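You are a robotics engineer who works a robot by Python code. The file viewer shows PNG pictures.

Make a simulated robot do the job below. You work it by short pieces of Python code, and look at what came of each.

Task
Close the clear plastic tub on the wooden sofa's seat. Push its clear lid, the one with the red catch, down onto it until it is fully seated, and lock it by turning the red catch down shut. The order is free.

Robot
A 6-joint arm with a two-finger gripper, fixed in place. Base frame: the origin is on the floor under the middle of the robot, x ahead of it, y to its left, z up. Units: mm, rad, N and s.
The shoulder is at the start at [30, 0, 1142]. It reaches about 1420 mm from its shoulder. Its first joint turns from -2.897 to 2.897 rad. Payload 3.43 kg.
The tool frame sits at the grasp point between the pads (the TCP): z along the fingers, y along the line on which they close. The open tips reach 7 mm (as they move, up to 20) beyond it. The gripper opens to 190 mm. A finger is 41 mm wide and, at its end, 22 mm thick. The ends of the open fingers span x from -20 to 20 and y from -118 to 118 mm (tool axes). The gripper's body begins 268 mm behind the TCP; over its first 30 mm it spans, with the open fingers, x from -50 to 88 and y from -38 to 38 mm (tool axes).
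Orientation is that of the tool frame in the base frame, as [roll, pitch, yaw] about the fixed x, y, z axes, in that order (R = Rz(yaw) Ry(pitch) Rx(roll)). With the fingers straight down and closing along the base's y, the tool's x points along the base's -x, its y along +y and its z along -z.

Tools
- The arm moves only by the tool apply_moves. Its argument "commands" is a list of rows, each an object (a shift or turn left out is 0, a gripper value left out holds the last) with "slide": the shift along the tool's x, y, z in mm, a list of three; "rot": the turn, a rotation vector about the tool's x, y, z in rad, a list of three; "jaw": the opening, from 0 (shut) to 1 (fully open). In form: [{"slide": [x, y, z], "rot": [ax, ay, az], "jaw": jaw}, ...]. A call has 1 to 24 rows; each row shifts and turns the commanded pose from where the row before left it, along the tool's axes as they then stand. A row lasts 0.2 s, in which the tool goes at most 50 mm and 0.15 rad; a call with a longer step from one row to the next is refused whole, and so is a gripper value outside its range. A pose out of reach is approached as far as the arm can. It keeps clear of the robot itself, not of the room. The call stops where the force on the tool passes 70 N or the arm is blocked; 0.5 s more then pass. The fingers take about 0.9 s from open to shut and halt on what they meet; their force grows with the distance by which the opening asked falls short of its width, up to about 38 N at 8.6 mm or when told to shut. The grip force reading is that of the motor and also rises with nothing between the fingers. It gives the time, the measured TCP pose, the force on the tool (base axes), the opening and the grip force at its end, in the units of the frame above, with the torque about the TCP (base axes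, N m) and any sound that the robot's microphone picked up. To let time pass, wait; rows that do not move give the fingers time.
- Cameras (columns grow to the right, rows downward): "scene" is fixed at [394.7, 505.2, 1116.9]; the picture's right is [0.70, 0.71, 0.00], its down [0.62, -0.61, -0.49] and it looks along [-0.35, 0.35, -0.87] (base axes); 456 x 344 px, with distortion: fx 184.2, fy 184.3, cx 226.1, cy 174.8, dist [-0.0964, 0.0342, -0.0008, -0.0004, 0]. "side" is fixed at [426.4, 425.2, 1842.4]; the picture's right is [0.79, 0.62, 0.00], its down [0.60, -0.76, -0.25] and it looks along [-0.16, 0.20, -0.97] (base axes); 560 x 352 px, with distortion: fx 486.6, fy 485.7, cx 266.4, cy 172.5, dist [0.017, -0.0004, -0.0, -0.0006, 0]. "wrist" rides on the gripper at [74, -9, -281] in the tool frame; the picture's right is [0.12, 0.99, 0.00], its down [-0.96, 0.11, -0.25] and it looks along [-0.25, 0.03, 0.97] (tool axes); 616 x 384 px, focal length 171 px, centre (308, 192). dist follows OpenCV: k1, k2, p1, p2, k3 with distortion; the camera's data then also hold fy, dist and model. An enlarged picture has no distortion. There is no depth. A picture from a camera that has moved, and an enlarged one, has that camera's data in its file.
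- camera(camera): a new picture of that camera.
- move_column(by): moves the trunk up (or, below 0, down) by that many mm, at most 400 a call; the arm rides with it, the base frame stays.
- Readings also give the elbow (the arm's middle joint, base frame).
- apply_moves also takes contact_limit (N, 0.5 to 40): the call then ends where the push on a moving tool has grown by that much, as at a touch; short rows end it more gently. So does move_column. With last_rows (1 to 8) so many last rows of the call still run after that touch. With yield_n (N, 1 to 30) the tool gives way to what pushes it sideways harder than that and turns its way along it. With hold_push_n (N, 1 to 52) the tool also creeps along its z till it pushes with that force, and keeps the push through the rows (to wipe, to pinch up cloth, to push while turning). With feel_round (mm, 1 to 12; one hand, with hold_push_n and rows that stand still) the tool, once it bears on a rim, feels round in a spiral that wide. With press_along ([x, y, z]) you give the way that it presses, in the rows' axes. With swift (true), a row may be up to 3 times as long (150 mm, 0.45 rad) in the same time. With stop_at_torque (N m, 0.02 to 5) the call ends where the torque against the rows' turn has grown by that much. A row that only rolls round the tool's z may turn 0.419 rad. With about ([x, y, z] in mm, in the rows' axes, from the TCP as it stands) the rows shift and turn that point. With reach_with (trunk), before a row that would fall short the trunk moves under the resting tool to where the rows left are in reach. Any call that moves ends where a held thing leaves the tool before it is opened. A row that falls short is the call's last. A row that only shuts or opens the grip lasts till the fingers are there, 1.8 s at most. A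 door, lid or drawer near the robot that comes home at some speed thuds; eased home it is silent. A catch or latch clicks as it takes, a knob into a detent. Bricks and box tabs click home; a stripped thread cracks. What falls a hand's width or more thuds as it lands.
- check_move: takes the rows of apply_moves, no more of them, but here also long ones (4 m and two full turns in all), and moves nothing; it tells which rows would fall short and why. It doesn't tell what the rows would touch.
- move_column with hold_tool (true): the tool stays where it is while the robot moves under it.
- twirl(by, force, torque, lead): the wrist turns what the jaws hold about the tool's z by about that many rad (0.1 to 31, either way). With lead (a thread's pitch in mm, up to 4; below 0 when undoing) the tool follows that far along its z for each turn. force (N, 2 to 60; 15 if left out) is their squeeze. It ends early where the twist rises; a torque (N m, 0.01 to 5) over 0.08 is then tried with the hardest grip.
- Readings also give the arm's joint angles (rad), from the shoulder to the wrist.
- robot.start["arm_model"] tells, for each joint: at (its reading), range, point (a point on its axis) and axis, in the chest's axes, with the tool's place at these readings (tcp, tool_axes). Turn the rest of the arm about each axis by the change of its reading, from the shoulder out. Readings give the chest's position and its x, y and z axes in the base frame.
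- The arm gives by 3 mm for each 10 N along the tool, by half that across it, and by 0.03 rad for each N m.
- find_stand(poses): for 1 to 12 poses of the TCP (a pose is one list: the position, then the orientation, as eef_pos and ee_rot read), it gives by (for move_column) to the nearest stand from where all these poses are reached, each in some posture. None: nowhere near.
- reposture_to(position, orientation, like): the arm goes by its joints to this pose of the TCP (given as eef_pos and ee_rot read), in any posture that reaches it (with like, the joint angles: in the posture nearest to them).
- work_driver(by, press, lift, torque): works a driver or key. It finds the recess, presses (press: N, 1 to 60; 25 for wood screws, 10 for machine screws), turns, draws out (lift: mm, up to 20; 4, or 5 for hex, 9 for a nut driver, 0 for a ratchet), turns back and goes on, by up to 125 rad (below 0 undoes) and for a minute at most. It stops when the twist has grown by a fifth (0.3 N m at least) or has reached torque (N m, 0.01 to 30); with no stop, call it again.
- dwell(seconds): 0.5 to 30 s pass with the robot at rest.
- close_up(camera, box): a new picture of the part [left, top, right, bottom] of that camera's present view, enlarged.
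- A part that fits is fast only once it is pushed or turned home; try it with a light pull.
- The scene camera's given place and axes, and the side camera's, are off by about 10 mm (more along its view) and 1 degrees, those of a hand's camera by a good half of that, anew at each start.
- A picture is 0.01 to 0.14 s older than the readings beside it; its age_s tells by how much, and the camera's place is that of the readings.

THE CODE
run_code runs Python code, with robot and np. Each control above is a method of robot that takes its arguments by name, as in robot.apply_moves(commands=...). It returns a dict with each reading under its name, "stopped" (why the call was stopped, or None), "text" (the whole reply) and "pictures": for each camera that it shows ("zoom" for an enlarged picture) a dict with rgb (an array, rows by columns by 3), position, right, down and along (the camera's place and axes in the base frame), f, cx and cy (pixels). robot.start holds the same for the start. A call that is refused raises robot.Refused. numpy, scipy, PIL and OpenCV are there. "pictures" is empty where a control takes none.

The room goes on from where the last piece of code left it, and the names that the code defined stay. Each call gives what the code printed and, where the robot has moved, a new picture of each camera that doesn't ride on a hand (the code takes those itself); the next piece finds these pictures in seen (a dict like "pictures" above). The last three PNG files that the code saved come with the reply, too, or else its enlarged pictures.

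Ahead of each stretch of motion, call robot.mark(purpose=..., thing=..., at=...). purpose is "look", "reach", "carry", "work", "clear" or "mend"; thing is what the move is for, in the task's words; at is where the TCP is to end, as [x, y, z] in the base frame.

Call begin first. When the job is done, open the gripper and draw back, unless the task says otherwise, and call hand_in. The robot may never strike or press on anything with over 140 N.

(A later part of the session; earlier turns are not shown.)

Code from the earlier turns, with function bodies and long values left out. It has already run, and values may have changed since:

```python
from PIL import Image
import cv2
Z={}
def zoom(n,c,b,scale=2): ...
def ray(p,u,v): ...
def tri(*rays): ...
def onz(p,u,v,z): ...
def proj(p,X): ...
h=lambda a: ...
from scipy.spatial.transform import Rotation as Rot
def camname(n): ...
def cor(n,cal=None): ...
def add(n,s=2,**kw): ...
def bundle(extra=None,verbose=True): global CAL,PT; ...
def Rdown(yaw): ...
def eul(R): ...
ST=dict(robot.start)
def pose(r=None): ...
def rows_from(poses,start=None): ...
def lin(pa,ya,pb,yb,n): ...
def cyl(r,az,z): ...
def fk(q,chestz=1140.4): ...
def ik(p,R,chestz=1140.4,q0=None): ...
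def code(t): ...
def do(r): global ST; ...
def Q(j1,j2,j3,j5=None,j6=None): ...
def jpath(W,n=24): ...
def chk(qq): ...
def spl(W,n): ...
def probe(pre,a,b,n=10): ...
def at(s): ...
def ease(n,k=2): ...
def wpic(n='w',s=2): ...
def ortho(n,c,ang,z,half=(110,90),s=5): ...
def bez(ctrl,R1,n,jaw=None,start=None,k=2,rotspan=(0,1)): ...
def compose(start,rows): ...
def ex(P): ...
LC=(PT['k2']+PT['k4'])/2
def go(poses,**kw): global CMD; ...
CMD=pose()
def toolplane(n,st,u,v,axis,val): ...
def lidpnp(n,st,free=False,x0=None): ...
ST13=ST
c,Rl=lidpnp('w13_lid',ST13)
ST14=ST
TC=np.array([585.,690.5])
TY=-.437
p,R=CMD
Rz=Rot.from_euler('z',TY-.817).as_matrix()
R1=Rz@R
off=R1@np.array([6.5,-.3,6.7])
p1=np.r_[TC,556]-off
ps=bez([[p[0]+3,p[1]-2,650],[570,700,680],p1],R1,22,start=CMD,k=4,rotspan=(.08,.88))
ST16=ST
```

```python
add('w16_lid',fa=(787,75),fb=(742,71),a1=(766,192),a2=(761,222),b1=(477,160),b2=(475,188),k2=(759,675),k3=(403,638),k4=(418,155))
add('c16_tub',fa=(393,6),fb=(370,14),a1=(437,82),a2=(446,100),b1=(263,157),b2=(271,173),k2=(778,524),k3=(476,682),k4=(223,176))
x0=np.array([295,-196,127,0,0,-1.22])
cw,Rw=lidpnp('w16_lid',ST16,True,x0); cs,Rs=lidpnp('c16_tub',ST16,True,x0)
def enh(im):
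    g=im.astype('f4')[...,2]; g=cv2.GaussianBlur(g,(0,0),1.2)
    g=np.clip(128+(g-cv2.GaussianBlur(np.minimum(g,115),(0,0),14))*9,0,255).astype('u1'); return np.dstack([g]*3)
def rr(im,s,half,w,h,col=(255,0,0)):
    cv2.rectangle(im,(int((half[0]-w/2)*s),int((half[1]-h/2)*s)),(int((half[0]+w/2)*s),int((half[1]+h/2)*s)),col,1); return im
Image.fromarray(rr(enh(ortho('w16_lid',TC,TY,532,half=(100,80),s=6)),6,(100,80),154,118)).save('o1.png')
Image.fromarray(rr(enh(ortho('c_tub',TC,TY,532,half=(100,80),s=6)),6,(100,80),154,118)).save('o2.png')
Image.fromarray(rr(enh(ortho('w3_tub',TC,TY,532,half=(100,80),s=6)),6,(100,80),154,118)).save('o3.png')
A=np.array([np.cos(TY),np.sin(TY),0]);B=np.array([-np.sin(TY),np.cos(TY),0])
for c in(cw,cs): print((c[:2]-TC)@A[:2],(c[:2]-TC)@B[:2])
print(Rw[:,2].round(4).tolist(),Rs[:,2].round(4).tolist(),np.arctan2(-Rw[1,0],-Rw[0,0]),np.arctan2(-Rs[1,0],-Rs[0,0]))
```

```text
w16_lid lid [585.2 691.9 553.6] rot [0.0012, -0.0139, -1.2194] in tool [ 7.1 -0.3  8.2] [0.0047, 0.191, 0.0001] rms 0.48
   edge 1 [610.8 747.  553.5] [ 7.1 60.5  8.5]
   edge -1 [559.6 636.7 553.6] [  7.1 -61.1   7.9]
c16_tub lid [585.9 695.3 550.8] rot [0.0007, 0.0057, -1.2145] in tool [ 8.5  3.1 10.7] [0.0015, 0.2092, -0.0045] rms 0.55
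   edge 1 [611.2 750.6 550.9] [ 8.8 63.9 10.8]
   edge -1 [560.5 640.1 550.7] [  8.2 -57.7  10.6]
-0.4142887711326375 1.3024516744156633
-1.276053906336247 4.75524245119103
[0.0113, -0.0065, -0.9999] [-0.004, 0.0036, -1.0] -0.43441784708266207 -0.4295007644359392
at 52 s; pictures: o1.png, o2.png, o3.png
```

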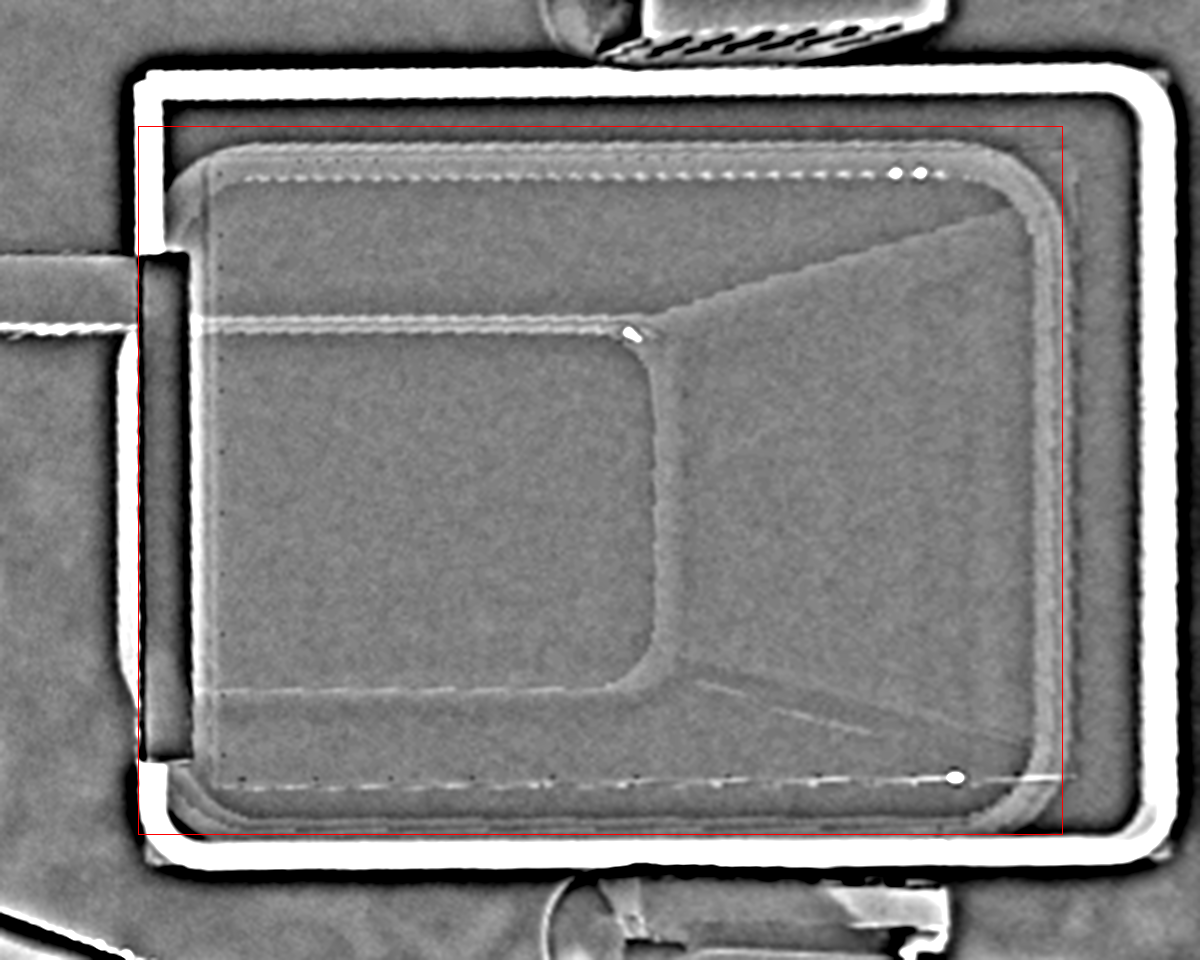

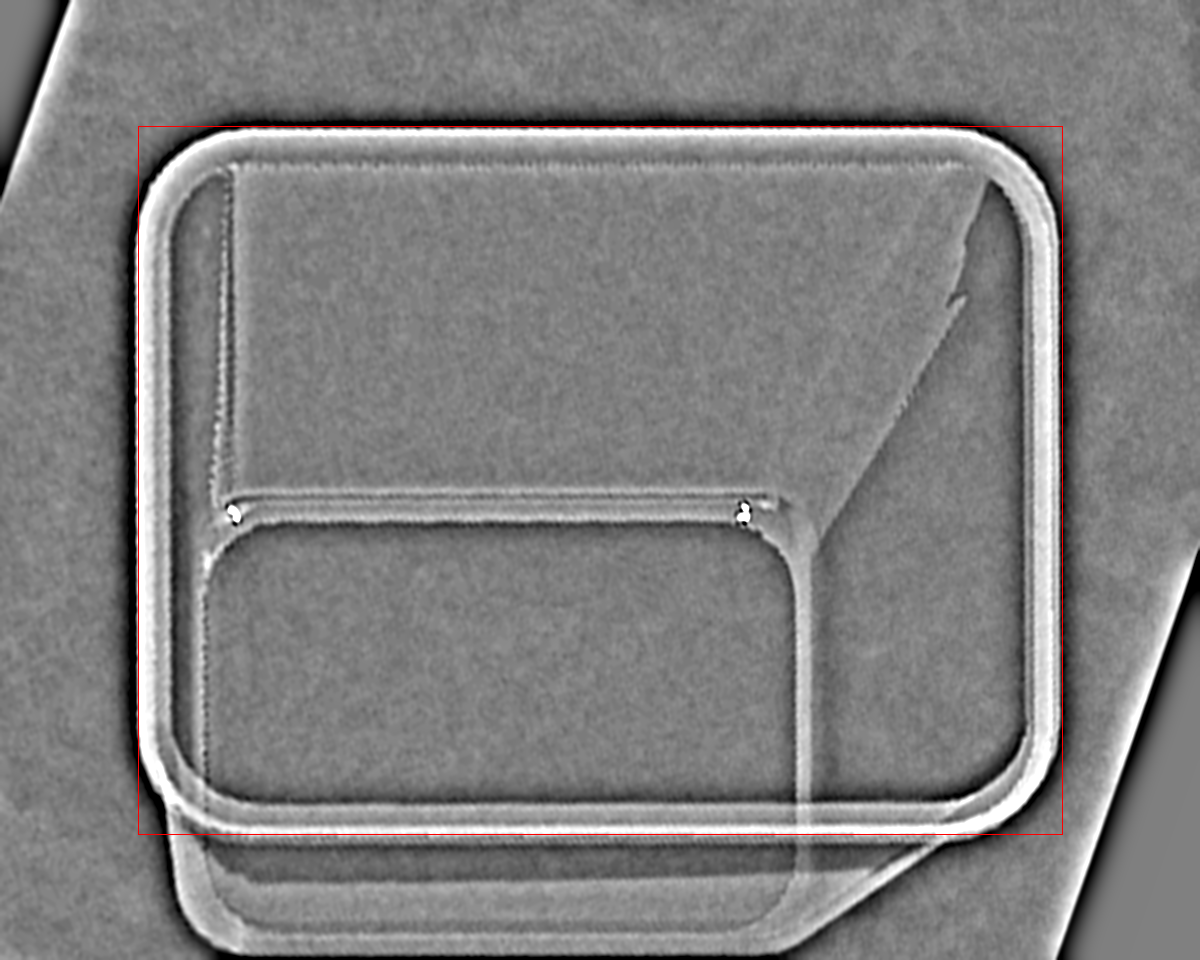

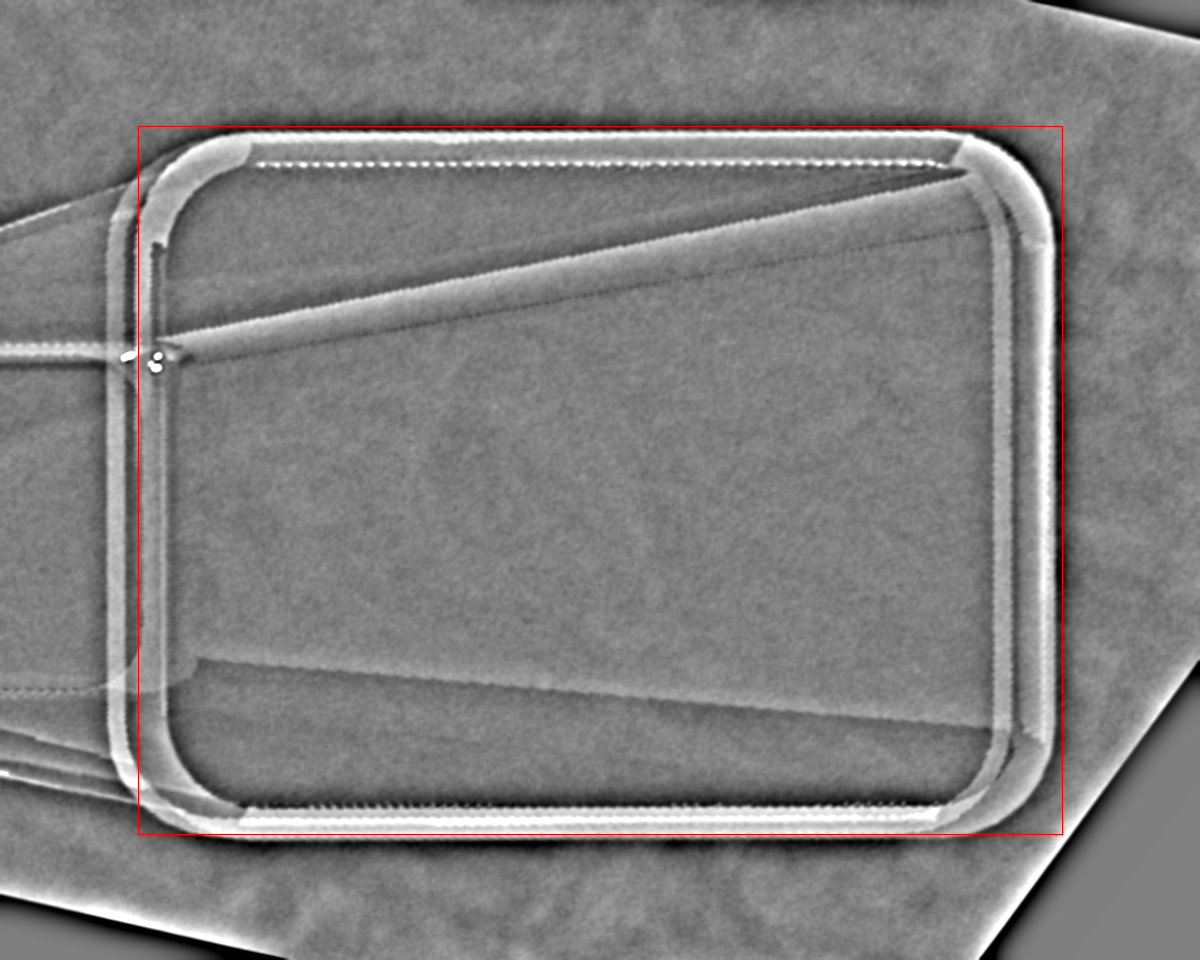

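```python
p,R=CMD
R1=Rot.from_euler('z',-.004).as_matrix()@R
p1=p+1.5*A-4.5*B
ps=[(p+(p1-p)*.5+[0,0,-2],R1,None),(p1+[0,0,-5],R1,None),(p1+[0,0,-8],R1,None)]+[(p1+[0,0,-z],R1,None) for z in np.arange(9.5,26,1.2)]
r=go(ps,contact_limit=4)
zoom('w17_lid','wrist',[235,110,385,245])
zoom('c17_tub','scene',[275,238,370,325])
zoom('s17_tub','side',[325,210,425,305])
ST17=ST
```

```text
clock: 56.1
eef_pos: [589.2, 685.0, 543.6]
ee_rot: [-3.14, 0.201, 2.699]
contact_force: [0.0, -0.3, 0.4]
moment: [-0.02, -0.03, 0.01]
width: 122.0
grip_force: 17.1
joint angles: [-0.979, 1.292, 0.0, 1.164, -0.319, 0.681, 1.672]
elbow: [342.0, 464.1, 1255.1]
joints allow a turn about the tool's z of: [1.222, -4.538]
trunk travel left (down, up): [-119.0, 321.0]
chest position: [0.9, -0.5, 1140.1]
chest axes: [[1.0, 0.0, -0.0008], [0.0, 1.0, -0.0001], [0.0008, 0.0001, 1.0]]
stopped in row 16: the force on the tool changed by as much as was asked; the commanded pose now lies on the row's line, as far along as the tool got
w17_lid (384, 616, 3) {'f': 487.7, 'cx': 302.3, 'cy': 233.2}
c17_tub (347, 456, 3) {'f': 656.5, 'cx': -136.7, 'cy': -229.4}
s17_tub (350, 560, 3) {'f': 1792.2, 'cx': -119.6, 'cy': -138.3}
at 56 s; pictures: scene, side, w17_lid.png, c17_tub.png, s17_tub.png
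```

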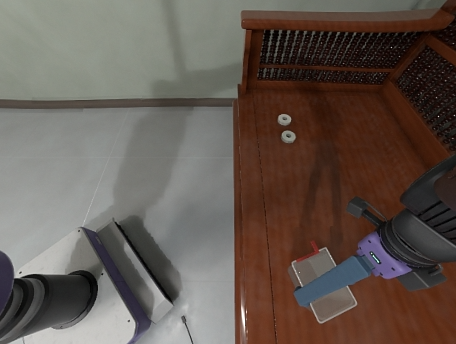

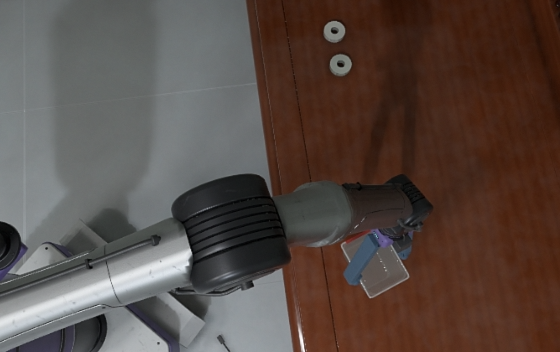

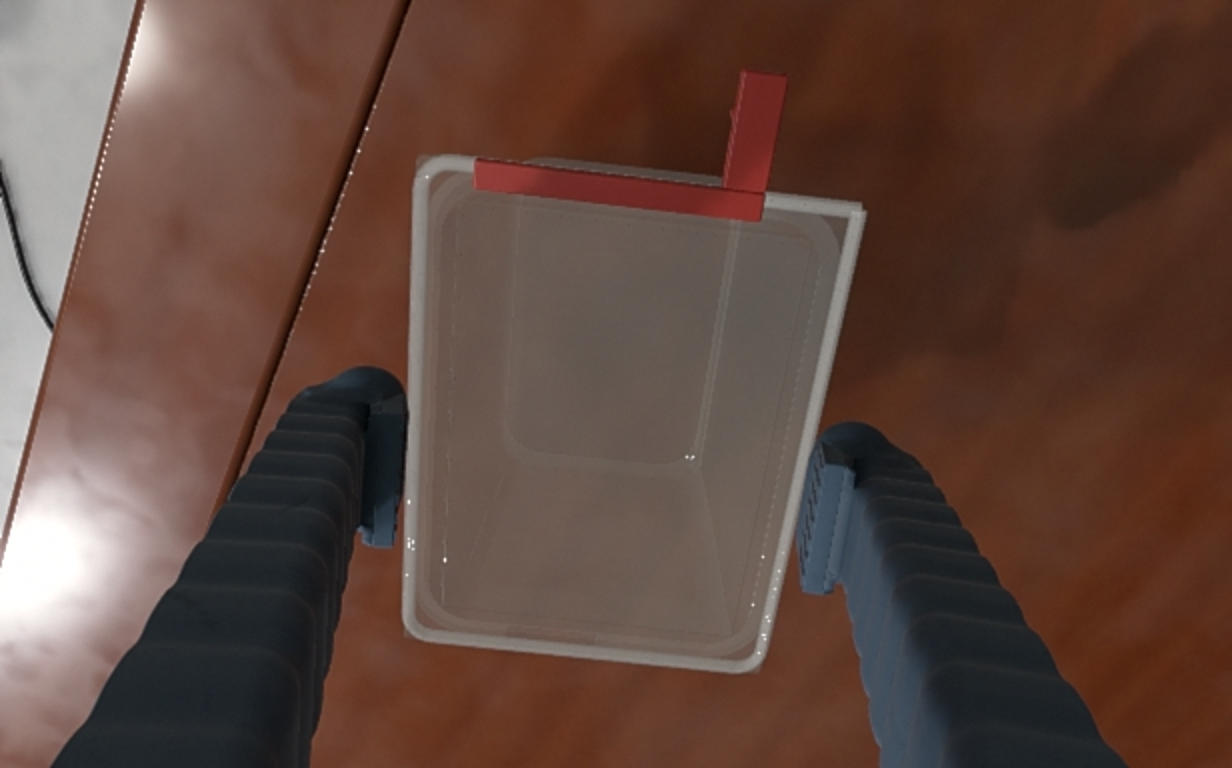

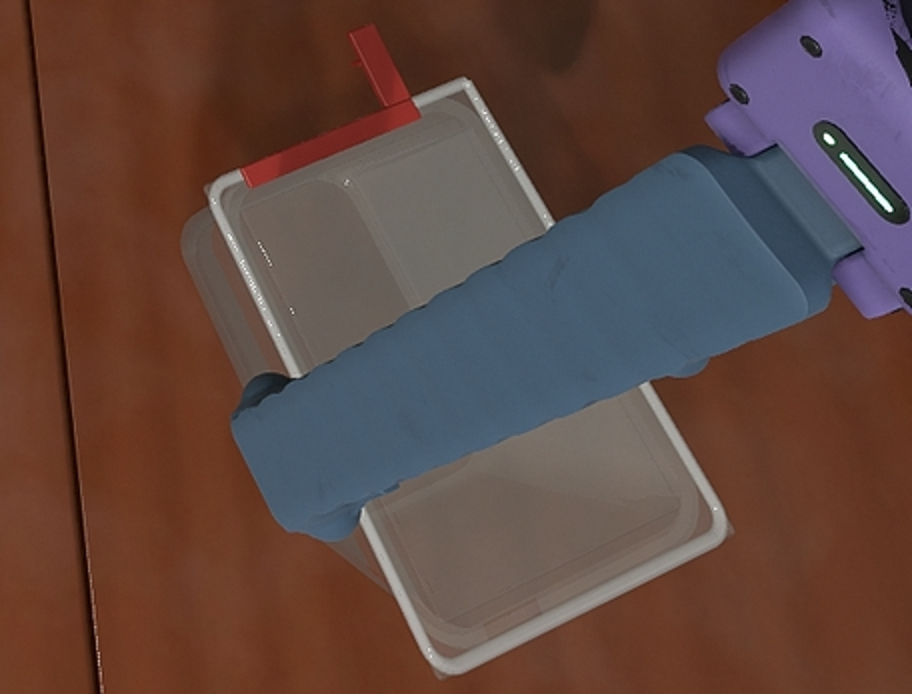

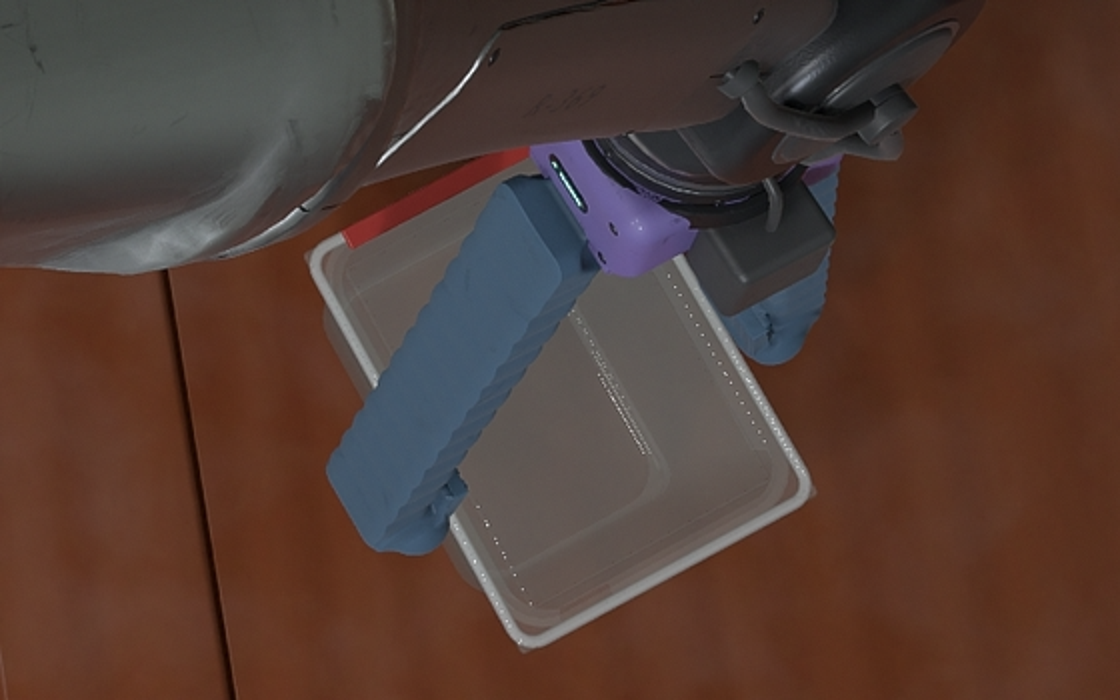

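```python
add('w17_lid',fa=(787,75),fb=(742,71),a1=(766,192),a2=(761,222),b1=(477,160),b2=(475,188),k2=(759,674),k3=(403,638),k4=(418,156))
add('c17_tub',fa=(373,25),fb=(351,33),a1=(413,99),a2=(421,116),b1=(243,170),b2=(251,186),k2=(733,531),k3=(441,681),k4=(204,188))
cw,Rw=lidpnp('w17_lid',ST17,True,x0); cs,Rs=lidpnp('c17_tub',ST17,True,x0)
for c in(cw,cs): print((c[:2]-TC)@A[:2],(c[:2]-TC)@B[:2])
print(Rw[:,2].round(4).tolist(),Rs[:,2].round(4).tolist(),np.arctan2(-Rw[1,0],-Rw[0,0]),np.arctan2(-Rs[1,0],-Rs[0,0]))
zoom('w17_b','wrist',[268,130,360,234])
Image.fromarray(rr(enh(ortho('w17_b',cw,TY,531,half=(100,80),s=6)),6,(100,80),142.5,107)).save('o1.png')
zoom('c17_far','scene',[308,285,362,328])
zoom('c17_catch','scene',[288,236,338,276])
```

```text
w17_lid lid [585.6 686.5 534.3] rot [-0.0064, -0.0105, -1.2287] in tool [ 5.7 -0.1  8.4] [0.0061, 0.1923, 0.0002] rms 0.5
   edge 1 [611.7 741.4 533.8] [ 5.7 60.7  8.7]
   edge -1 [559.5 631.6 534.7] [  5.6 -60.9   8. ]
c17_tub lid [586.8 691.1 531.2] rot [-0.016, 0.0132, -1.2238] in tool [ 7.2  4.5 11.2] [0.0107, 0.2158, -0.0052] rms 0.48
   edge 1 [612.6 746.2 530.4] [ 7.6 65.3 11.8]
   edge -1 [560.9 636.1 532. ] [  6.8 -56.3  10.6]
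2.2575854967607496 -3.3446299742308923
1.3297406148161928 1.331441670857307
[0.0046, -0.0106, -0.9999] [-0.0188, -0.0052, -0.9998] -0.4436423379761185 -0.4389322067595439
w17_b (384, 616, 3) {'f': 633.0, 'cx': 285.8, 'cy': 228.9}
c17_far (347, 456, 3) {'f': 1301.4, 'cx': -592.4, 'cy': -817.9}
c17_catch (347, 456, 3) {'f': 1433.6, 'cx': -479.0, 'cy': -486.4}
at 56 s; pictures: o1.png, c17_far.png, c17_catch.png
```

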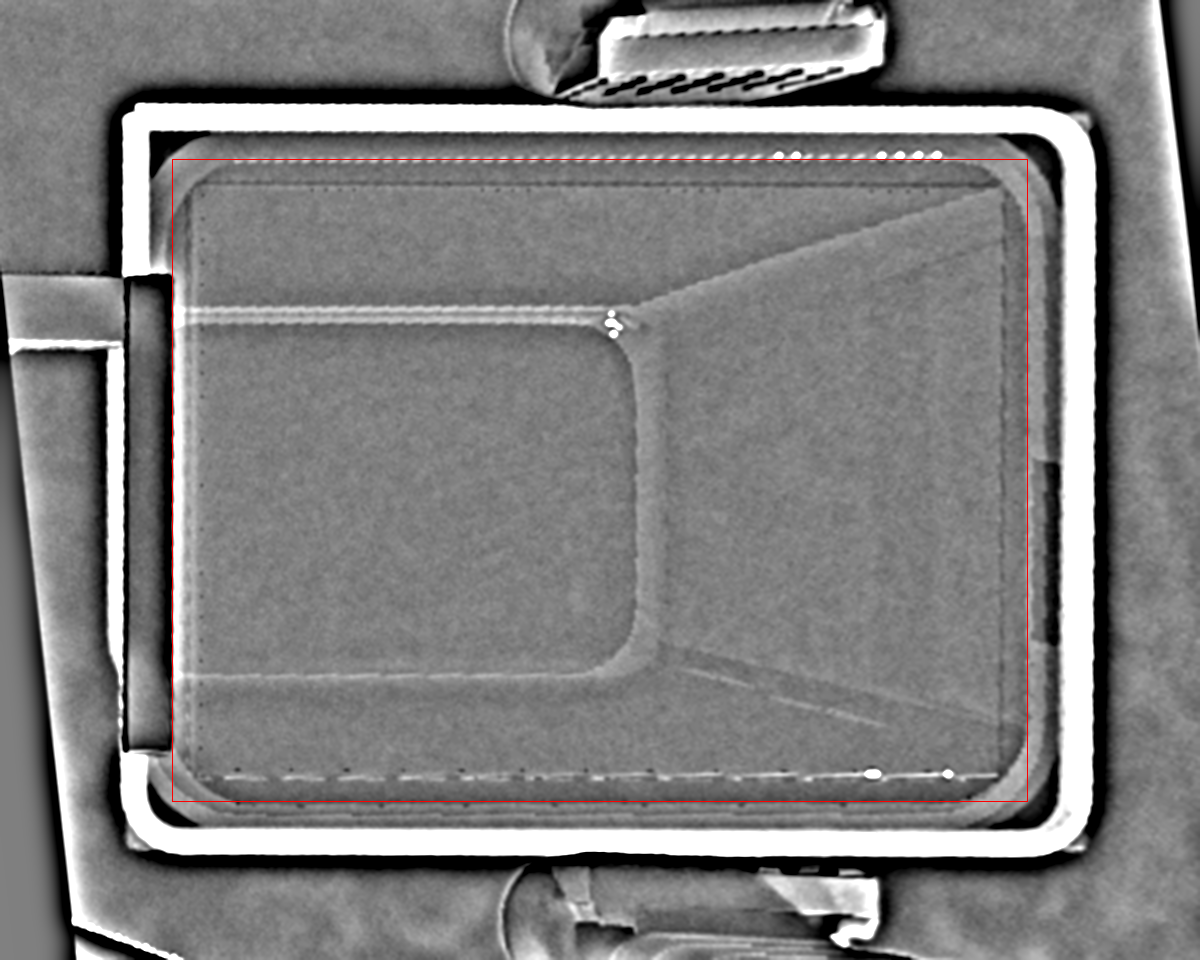

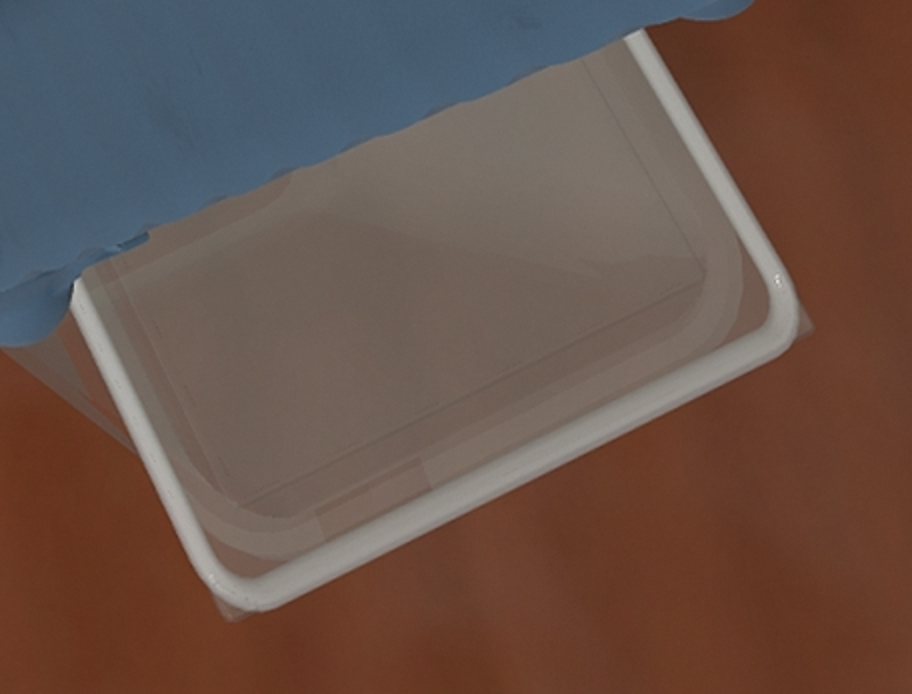

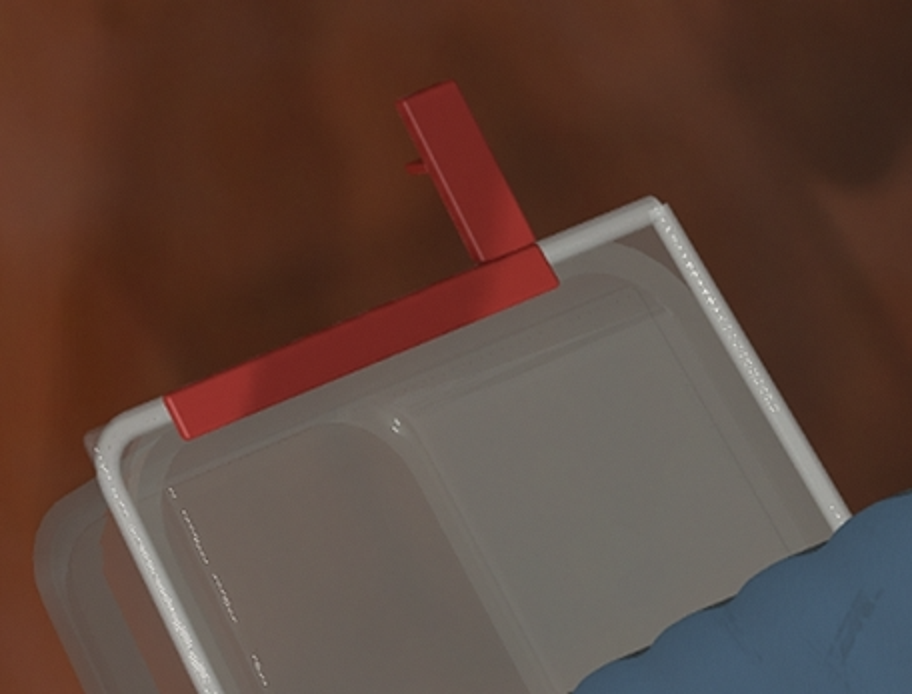

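```python
LCt=np.array([585.2,686.9,537.1]); TY=-.44
A=np.array([np.cos(TY),np.sin(TY),0]);B=np.array([-np.sin(TY),np.cos(TY),0])
robot.mark(purpose='clear',thing='clear lid',at=[589,685,562])
p,R=CMD
Rp=Rdown(TY+np.pi/2)
ps=[(p,R,135/190),(p+[0,0,5],R,None),(p+[0,0,13],R,None),(p+[0,0,20],R,None)]
p1=np.r_[LCt[:2],560]
b=bez([p+[0,0,34],p1+[0,0,22],p1],Rp,14,start=(p+[0,0,20],R),k=2)
ps+=[(q[0],q[1],(135+(72-135)*min(1,max(0,(i-1)/9)))/190) for i,q in enumerate(b)]
print(robot.check_move(commands=rows_from(ps,start=CMD))['text'])
r=go(ps[:4])
robot.mark(purpose='reach',thing='clear lid',at=p1.tolist())
r=go(ps[4:])
zoom('w18_lid','wrist',[225,120,395,245])
zoom('c18_tub','scene',[275,238,370,325])
ST18=ST
```

```text
every row is in reach
clock: 57.6
eef_pos: [589.4, 684.4, 562.9]
ee_rot: [-3.14, 0.201, 2.699]
contact_force: [-0.9, 0.8, 0.5]
moment: [-0.05, 0.01, 0.01]
width: 134.9
grip_force: 0.1
joint angles: [-0.979, 1.262, 0.0, 1.183, -0.314, 0.691, 1.665]
elbow: [340.1, 461.3, 1271.5]
joints allow a turn about the tool's z of: [1.222, -4.538]
trunk travel left (down, up): [-119.0, 321.0]
chest position: [0.9, -0.3, 1140.1]
chest axes: [[1.0, 0.0, -0.0008], [0.0, 1.0, -0.0003], [0.0008, 0.0003, 1.0]]
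heard: snap
clock: 60.8
eef_pos: [586.5, 686.6, 559.3]
ee_rot: [3.14, 0.002, -2.009]
contact_force: [0.9, 1.1, 0.1]
moment: [-0.05, 0.01, 0.02]
width: 72.1
grip_force: 0.1
joint angles: [-0.888, 1.278, 0.0, 1.122, 0.002, 0.738, -0.243]
elbow: [384.8, 434.6, 1262.1]
joints allow a turn about the tool's z of: [3.142, -2.618]
trunk travel left (down, up): [-119.0, 321.0]
chest position: [0.9, -0.2, 1140.1]
chest axes: [[1.0, 0.0, -0.0008], [0.0, 1.0, -0.0004], [0.0008, 0.0004, 1.0]]
w18_lid (384, 616, 3) {'f': 526.7, 'cx': 301.9, 'cy': 221.2}
c18_tub (347, 456, 3) {'f': 656.5, 'cx': -136.7, 'cy': -229.4}
at 61 s; pictures: scene, side, w18_lid.png, c18_tub.png
```

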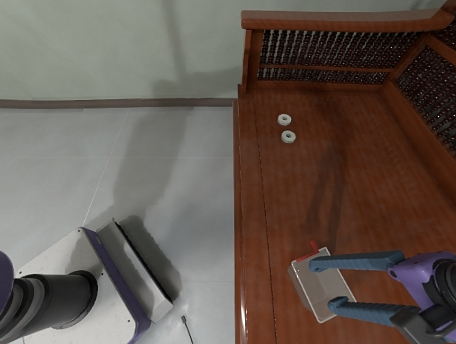

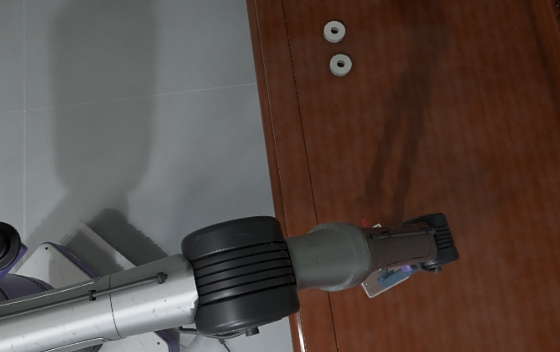

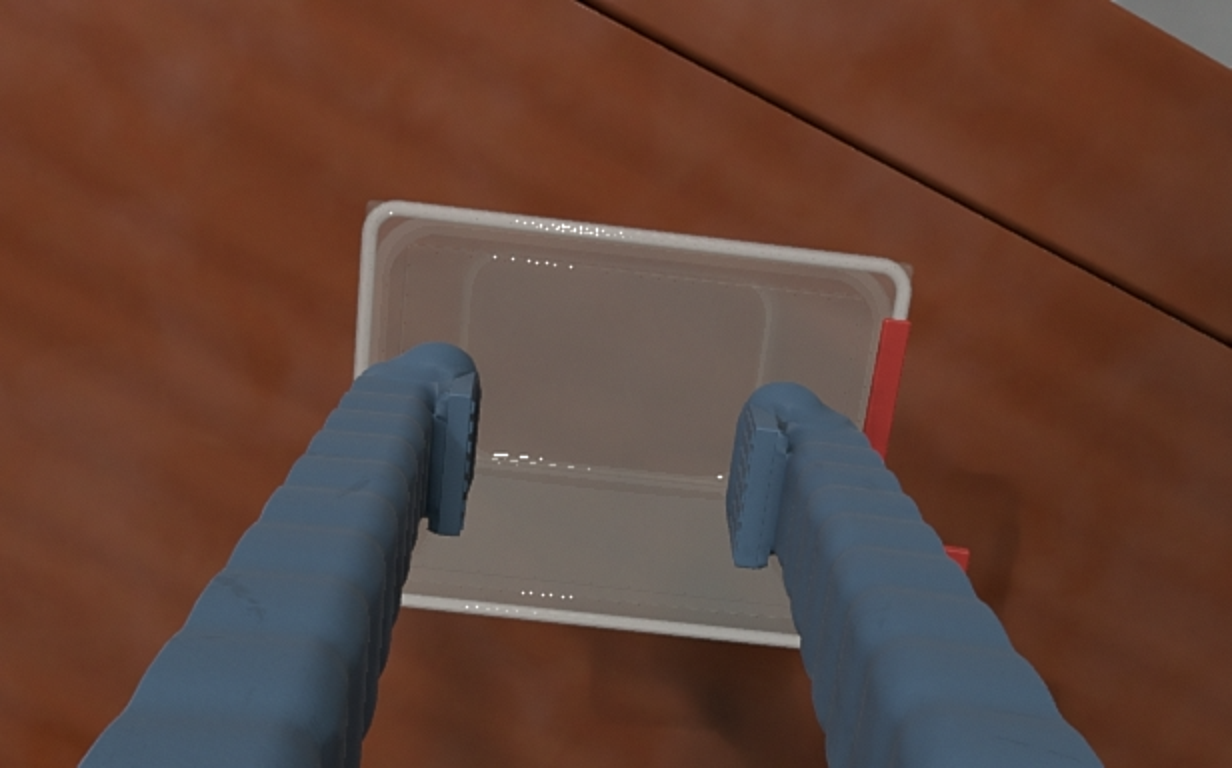

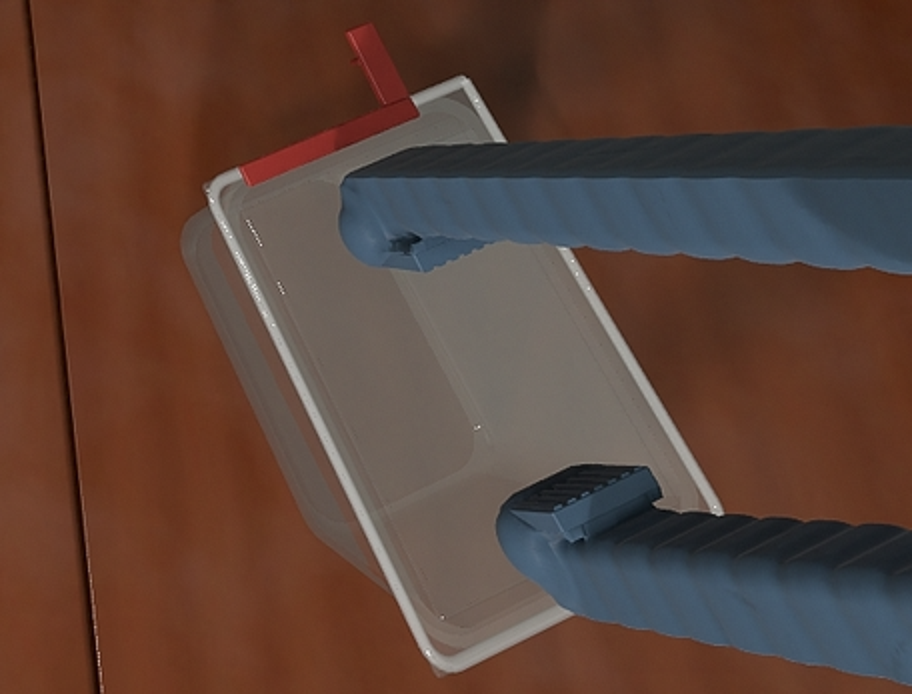

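```python
robot.mark(purpose='work',thing='clear lid',at=[585,687,554])
p,R=CMD
r=go([(p+[0,0,-z],R,None) for z in (2.5,5,7.5,10,12.5,15,17,17,17)])
zoom('w19_lid','wrist',[225,120,395,245])
zoom('c19_tub','scene',[275,238,370,325])
zoom('c19_catch','scene',[298,236,328,262])
ST19=ST
```

```text
clock: 62.6
eef_pos: [587.0, 686.8, 554.6]
ee_rot: [-3.141, 0.002, -2.011]
contact_force: [-2.4, -4.1, 27.3]
mean force: [-3.21, -4.06, 27.03]
moment: [-0.1, 0.07, -0.01]
width: 72.1
grip_force: 0.4
joint angles: [-0.89, 1.288, 0.0, 1.112, 0.0, 0.738, -0.239]
elbow: [383.6, 438.3, 1256.1]
joints allow a turn about the tool's z of: [3.142, -2.618]
trunk travel left (down, up): [-119.0, 321.0]
chest position: [-0.6, -2.2, 1140.6]
chest axes: [[1.0, 0.0, 0.0004], [0.0, 1.0, 0.0009], [-0.0004, -0.0009, 1.0]]
w19_lid (384, 616, 3) {'f': 526.7, 'cx': 301.9, 'cy': 221.2}
c19_tub (347, 456, 3) {'f': 656.5, 'cx': -136.7, 'cy': -229.4}
c19_catch (347, 456, 3) {'f': 2231.0, 'cx': -865.3, 'cy': -760.1}
at 63 s; pictures: scene, side, w19_lid.png, c19_tub.png, c19_catch.png
```

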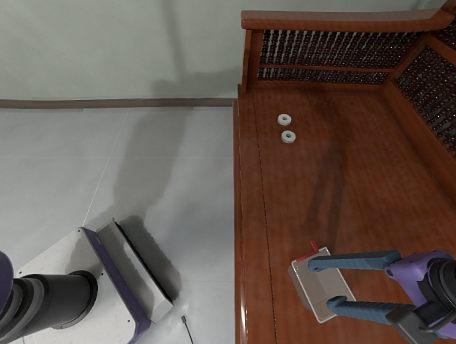

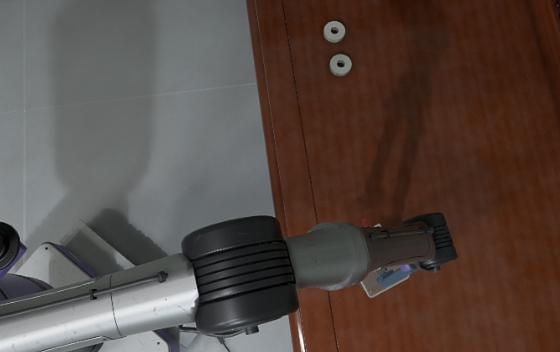

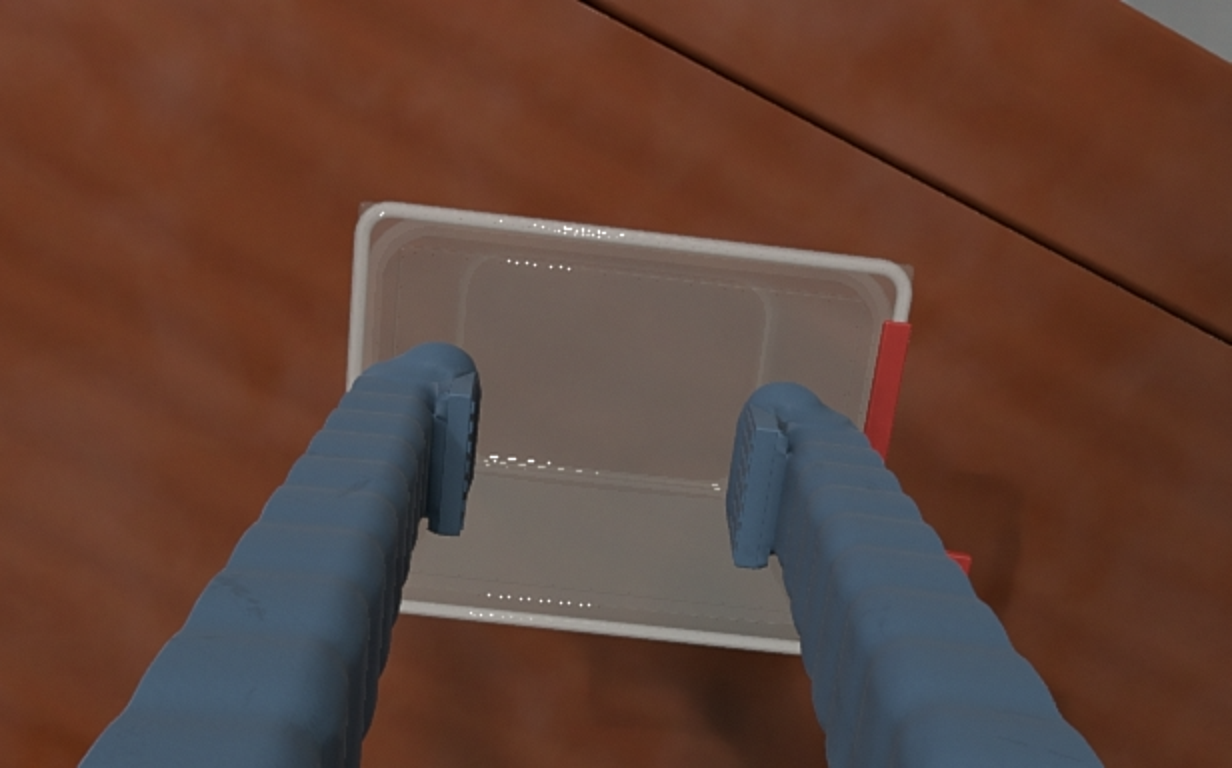

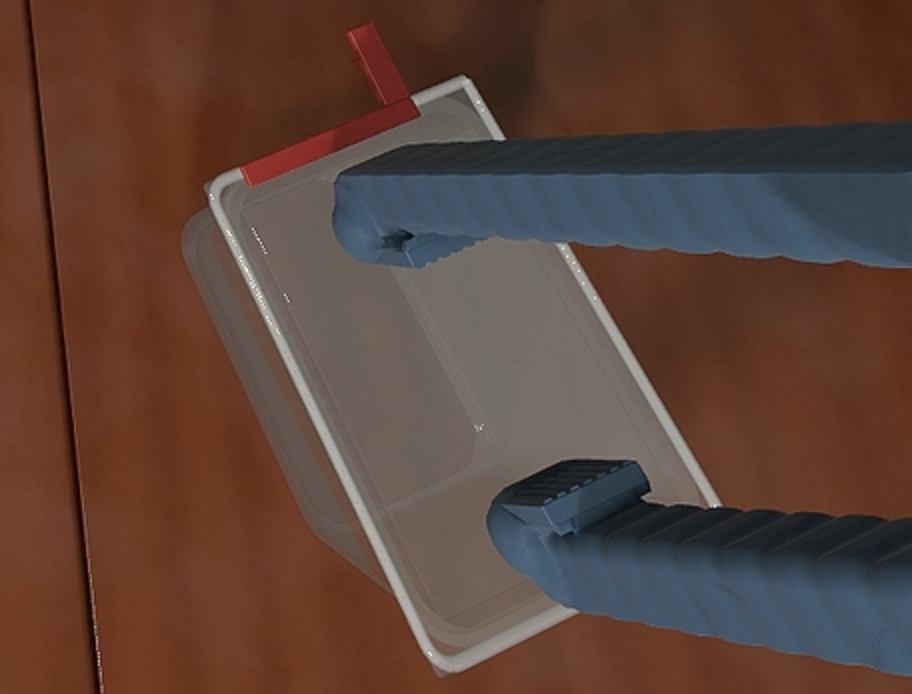

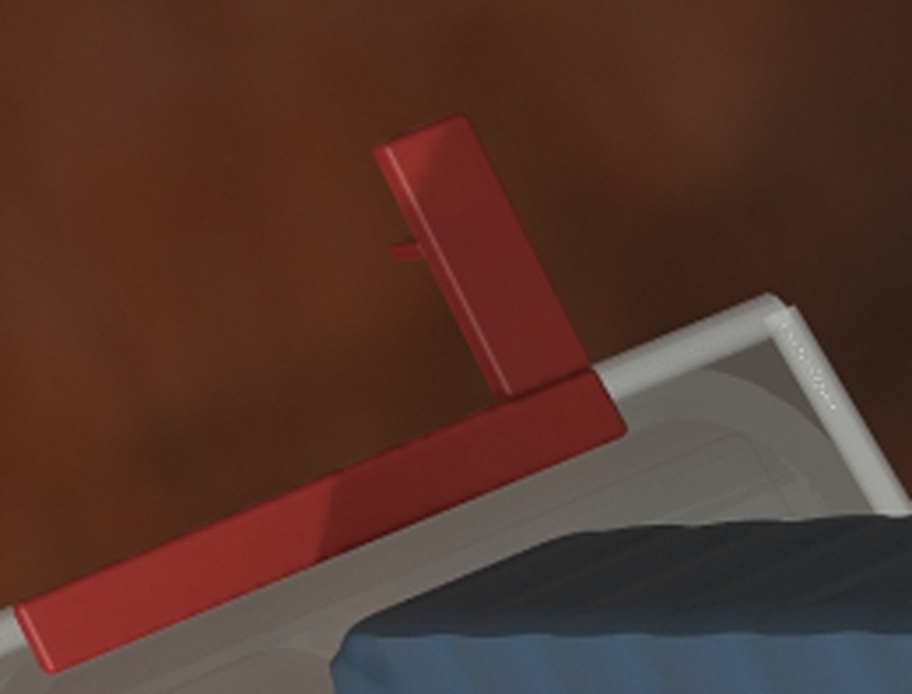

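```python
add('w18_lid',fb=(970,549),b1=(909,322),b2=(885,320),k3=(368,200),k4=(914,263))
cw,Rw=lidpnp('w18_lid',ST18,False,x0)
pp,RR=pose(ST18); t=RR.T@(cw-pp)
LCc=np.array([585.2,686.9,560])+Rp@t; LCc[2]=560-(559.3-554.8)-18.6; print(LCc)
def loc(k): return Rdown(.785).T@(PT[k]-LC)
for k in('fa','fb','a1','a2','b1'): print(k,loc(k))
def cpose(phi,dz=0,a=-2.2,b=30):
    R=Rp@Rot.from_rotvec([phi,0,0]).as_matrix()
    H=LCc+a*A+b*B+[0,0,10.3+dz]
    return (H-R@[0,-47.3,8.3],R,None)
p,R=CMD
print(p,cpose(-.1)[0],cpose(.3)[0])
print(robot.check_move(commands=rows_from([(p+[0,0,25],R),cpose(-.1),cpose(.32),cpose(.32,120)],start=CMD))['text'])
d=np.abs(Z['c18_tub']['rgb'].astype(int)-Z['c19_tub']['rgb']).sum(2)
Image.fromarray(np.clip(d*3,0,255).astype('u1')).resize((912,694)).save('d.png')
```

```text
w18_lid lid [583.2 691.8 532.6] rot [-0.0, 0.0, -1.2257] in tool [-3.2  5.2 26.7] [0.0028, 0.0003, 1.5733] rms 0.42
   edge 1 [609.1 746.8 532.6] [-64.    5.   26.9]
   edge -1 [557.2 636.8 532.6] [57.6  5.3 26.6]
[581.9 692.  536.9]
fa [109.7  32.2  -8.1]
fb [109.6  20.7  -7.7]
a1 [80.  32.3 -4.5]
a2 [73.1 32.3 -4.4]
b1 [ 79.8 -44.8  -3.7]
[585.2 686.9 543. ] [550.9 739.8 560.2] [549.6 740.4 541.2]
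every row is in reach
at 63 s; pictures: scene, side, d.png
```

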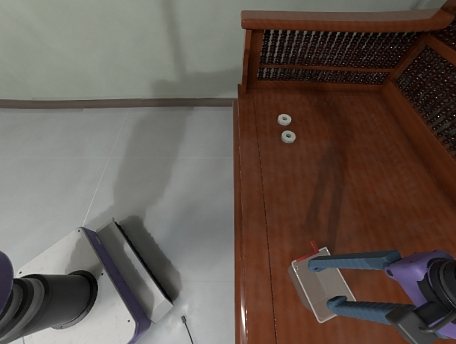

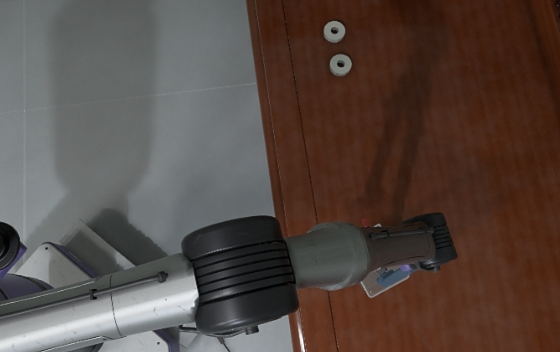

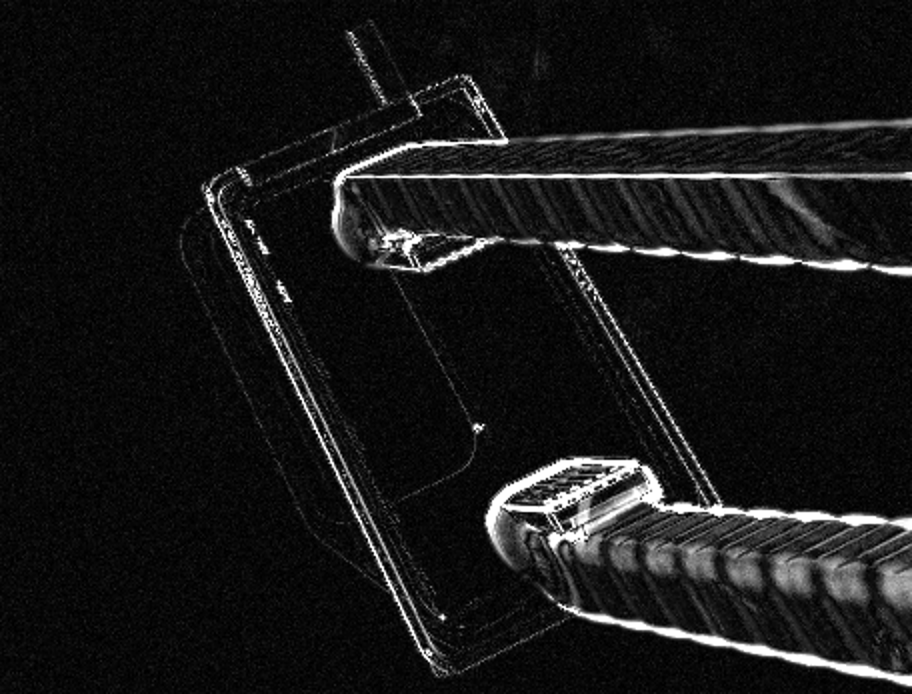

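```python
LCc=np.array([585.2,686.9,0])+Rp@[-2.3,4.2,0]; LCc[2]=536.9
def cpose(phi,dz=0,a=-2.5,b=25):
    R=Rp@Rot.from_rotvec([phi,0,0]).as_matrix()
    H=LCc+a*A+b*B+[0,0,10.3+dz]
    return (H-R@[0,-47.3,8.3],R,None)
p,R=CMD
r=go([(p+[0,0,-z],R,None) for z in (3,6,8,8,8)])
zoom('c20_tub','scene',[275,238,370,325])
robot.mark(purpose='reach',thing='red catch',at=cpose(-.1)[0].tolist())
p,R=CMD
pu=np.r_[p[:2],559]
ps=[(p+[0,0,8],R,None),(p+[0,0,17],R,None),(pu,R,None)]
e=cpose(-.11,2)
ps+=bez([pu+[0,0,16],e[0]+[0,0,14],e[0]],e[1],7,start=(pu,R),k=2,rotspan=(.05,.7))
ps+=[cpose(-.11,-1),cpose(-.11,-4),cpose(-.11,-6),cpose(-.11,-6),cpose(-.11,-6)]
r=go(ps)
zoom('c21_tub','scene',[275,225,370,315])
zoom('w21_lid','wrist',[205,115,395,245])
ST21=ST
```

```text
clock: 63.7
eef_pos: [587.3, 687.3, 554.4]
ee_rot: [-3.141, 0.002, -2.011]
contact_force: [-5.9, -7.7, 43.7]
mean force: [-6.32, -8.32, 44.22]
moment: [-0.21, 0.18, 0.0]
width: 72.1
grip_force: 0.3
joint angles: [-0.89, 1.293, 0.0, 1.103, 0.0, 0.745, -0.239]
elbow: [381.5, 435.3, 1254.7]
joints allow a turn about the tool's z of: [3.142, -2.618]
trunk travel left (down, up): [-119.0, 321.0]
chest position: [-0.7, -1.7, 1140.4]
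chest axes: [[1.0, 0.0, 0.0012], [0.0, 1.0, 0.0016], [-0.0012, -0.0016, 1.0]]
c20_tub (347, 456, 3) {'f': 656.5, 'cx': -136.7, 'cy': -229.4}
clock: 66.8
eef_pos: [549.4, 734.2, 559.2]
ee_rot: [3.044, 0.003, -2.011]
contact_force: [-2.4, -0.6, 9.9]
mean force: [-2.06, -0.28, 10.09]
moment: [-0.22, -0.42, -0.03]
width: 72.1
grip_force: 0.0
joint angles: [-0.911, 1.323, 0.0, 1.009, 0.131, 0.833, -0.309]
elbow: [374.2, 446.8, 1239.2]
joints allow a turn about the tool's z of: [3.316, -2.618]
trunk travel left (down, up): [-119.0, 321.0]
chest position: [0.5, -0.4, 1139.7]
chest axes: [[1.0, 0.0, -0.0003], [0.0, 1.0, 0.0002], [0.0003, -0.0002, 1.0]]
c21_tub (347, 456, 3) {'f': 639.4, 'cx': -126.8, 'cy': -176.8}
w21_lid (384, 616, 3) {'f': 506.4, 'cx': 331.6, 'cy': 227.4}
at 67 s; pictures: scene, side, c20_tub.png, c21_tub.png, w21_lid.png
```

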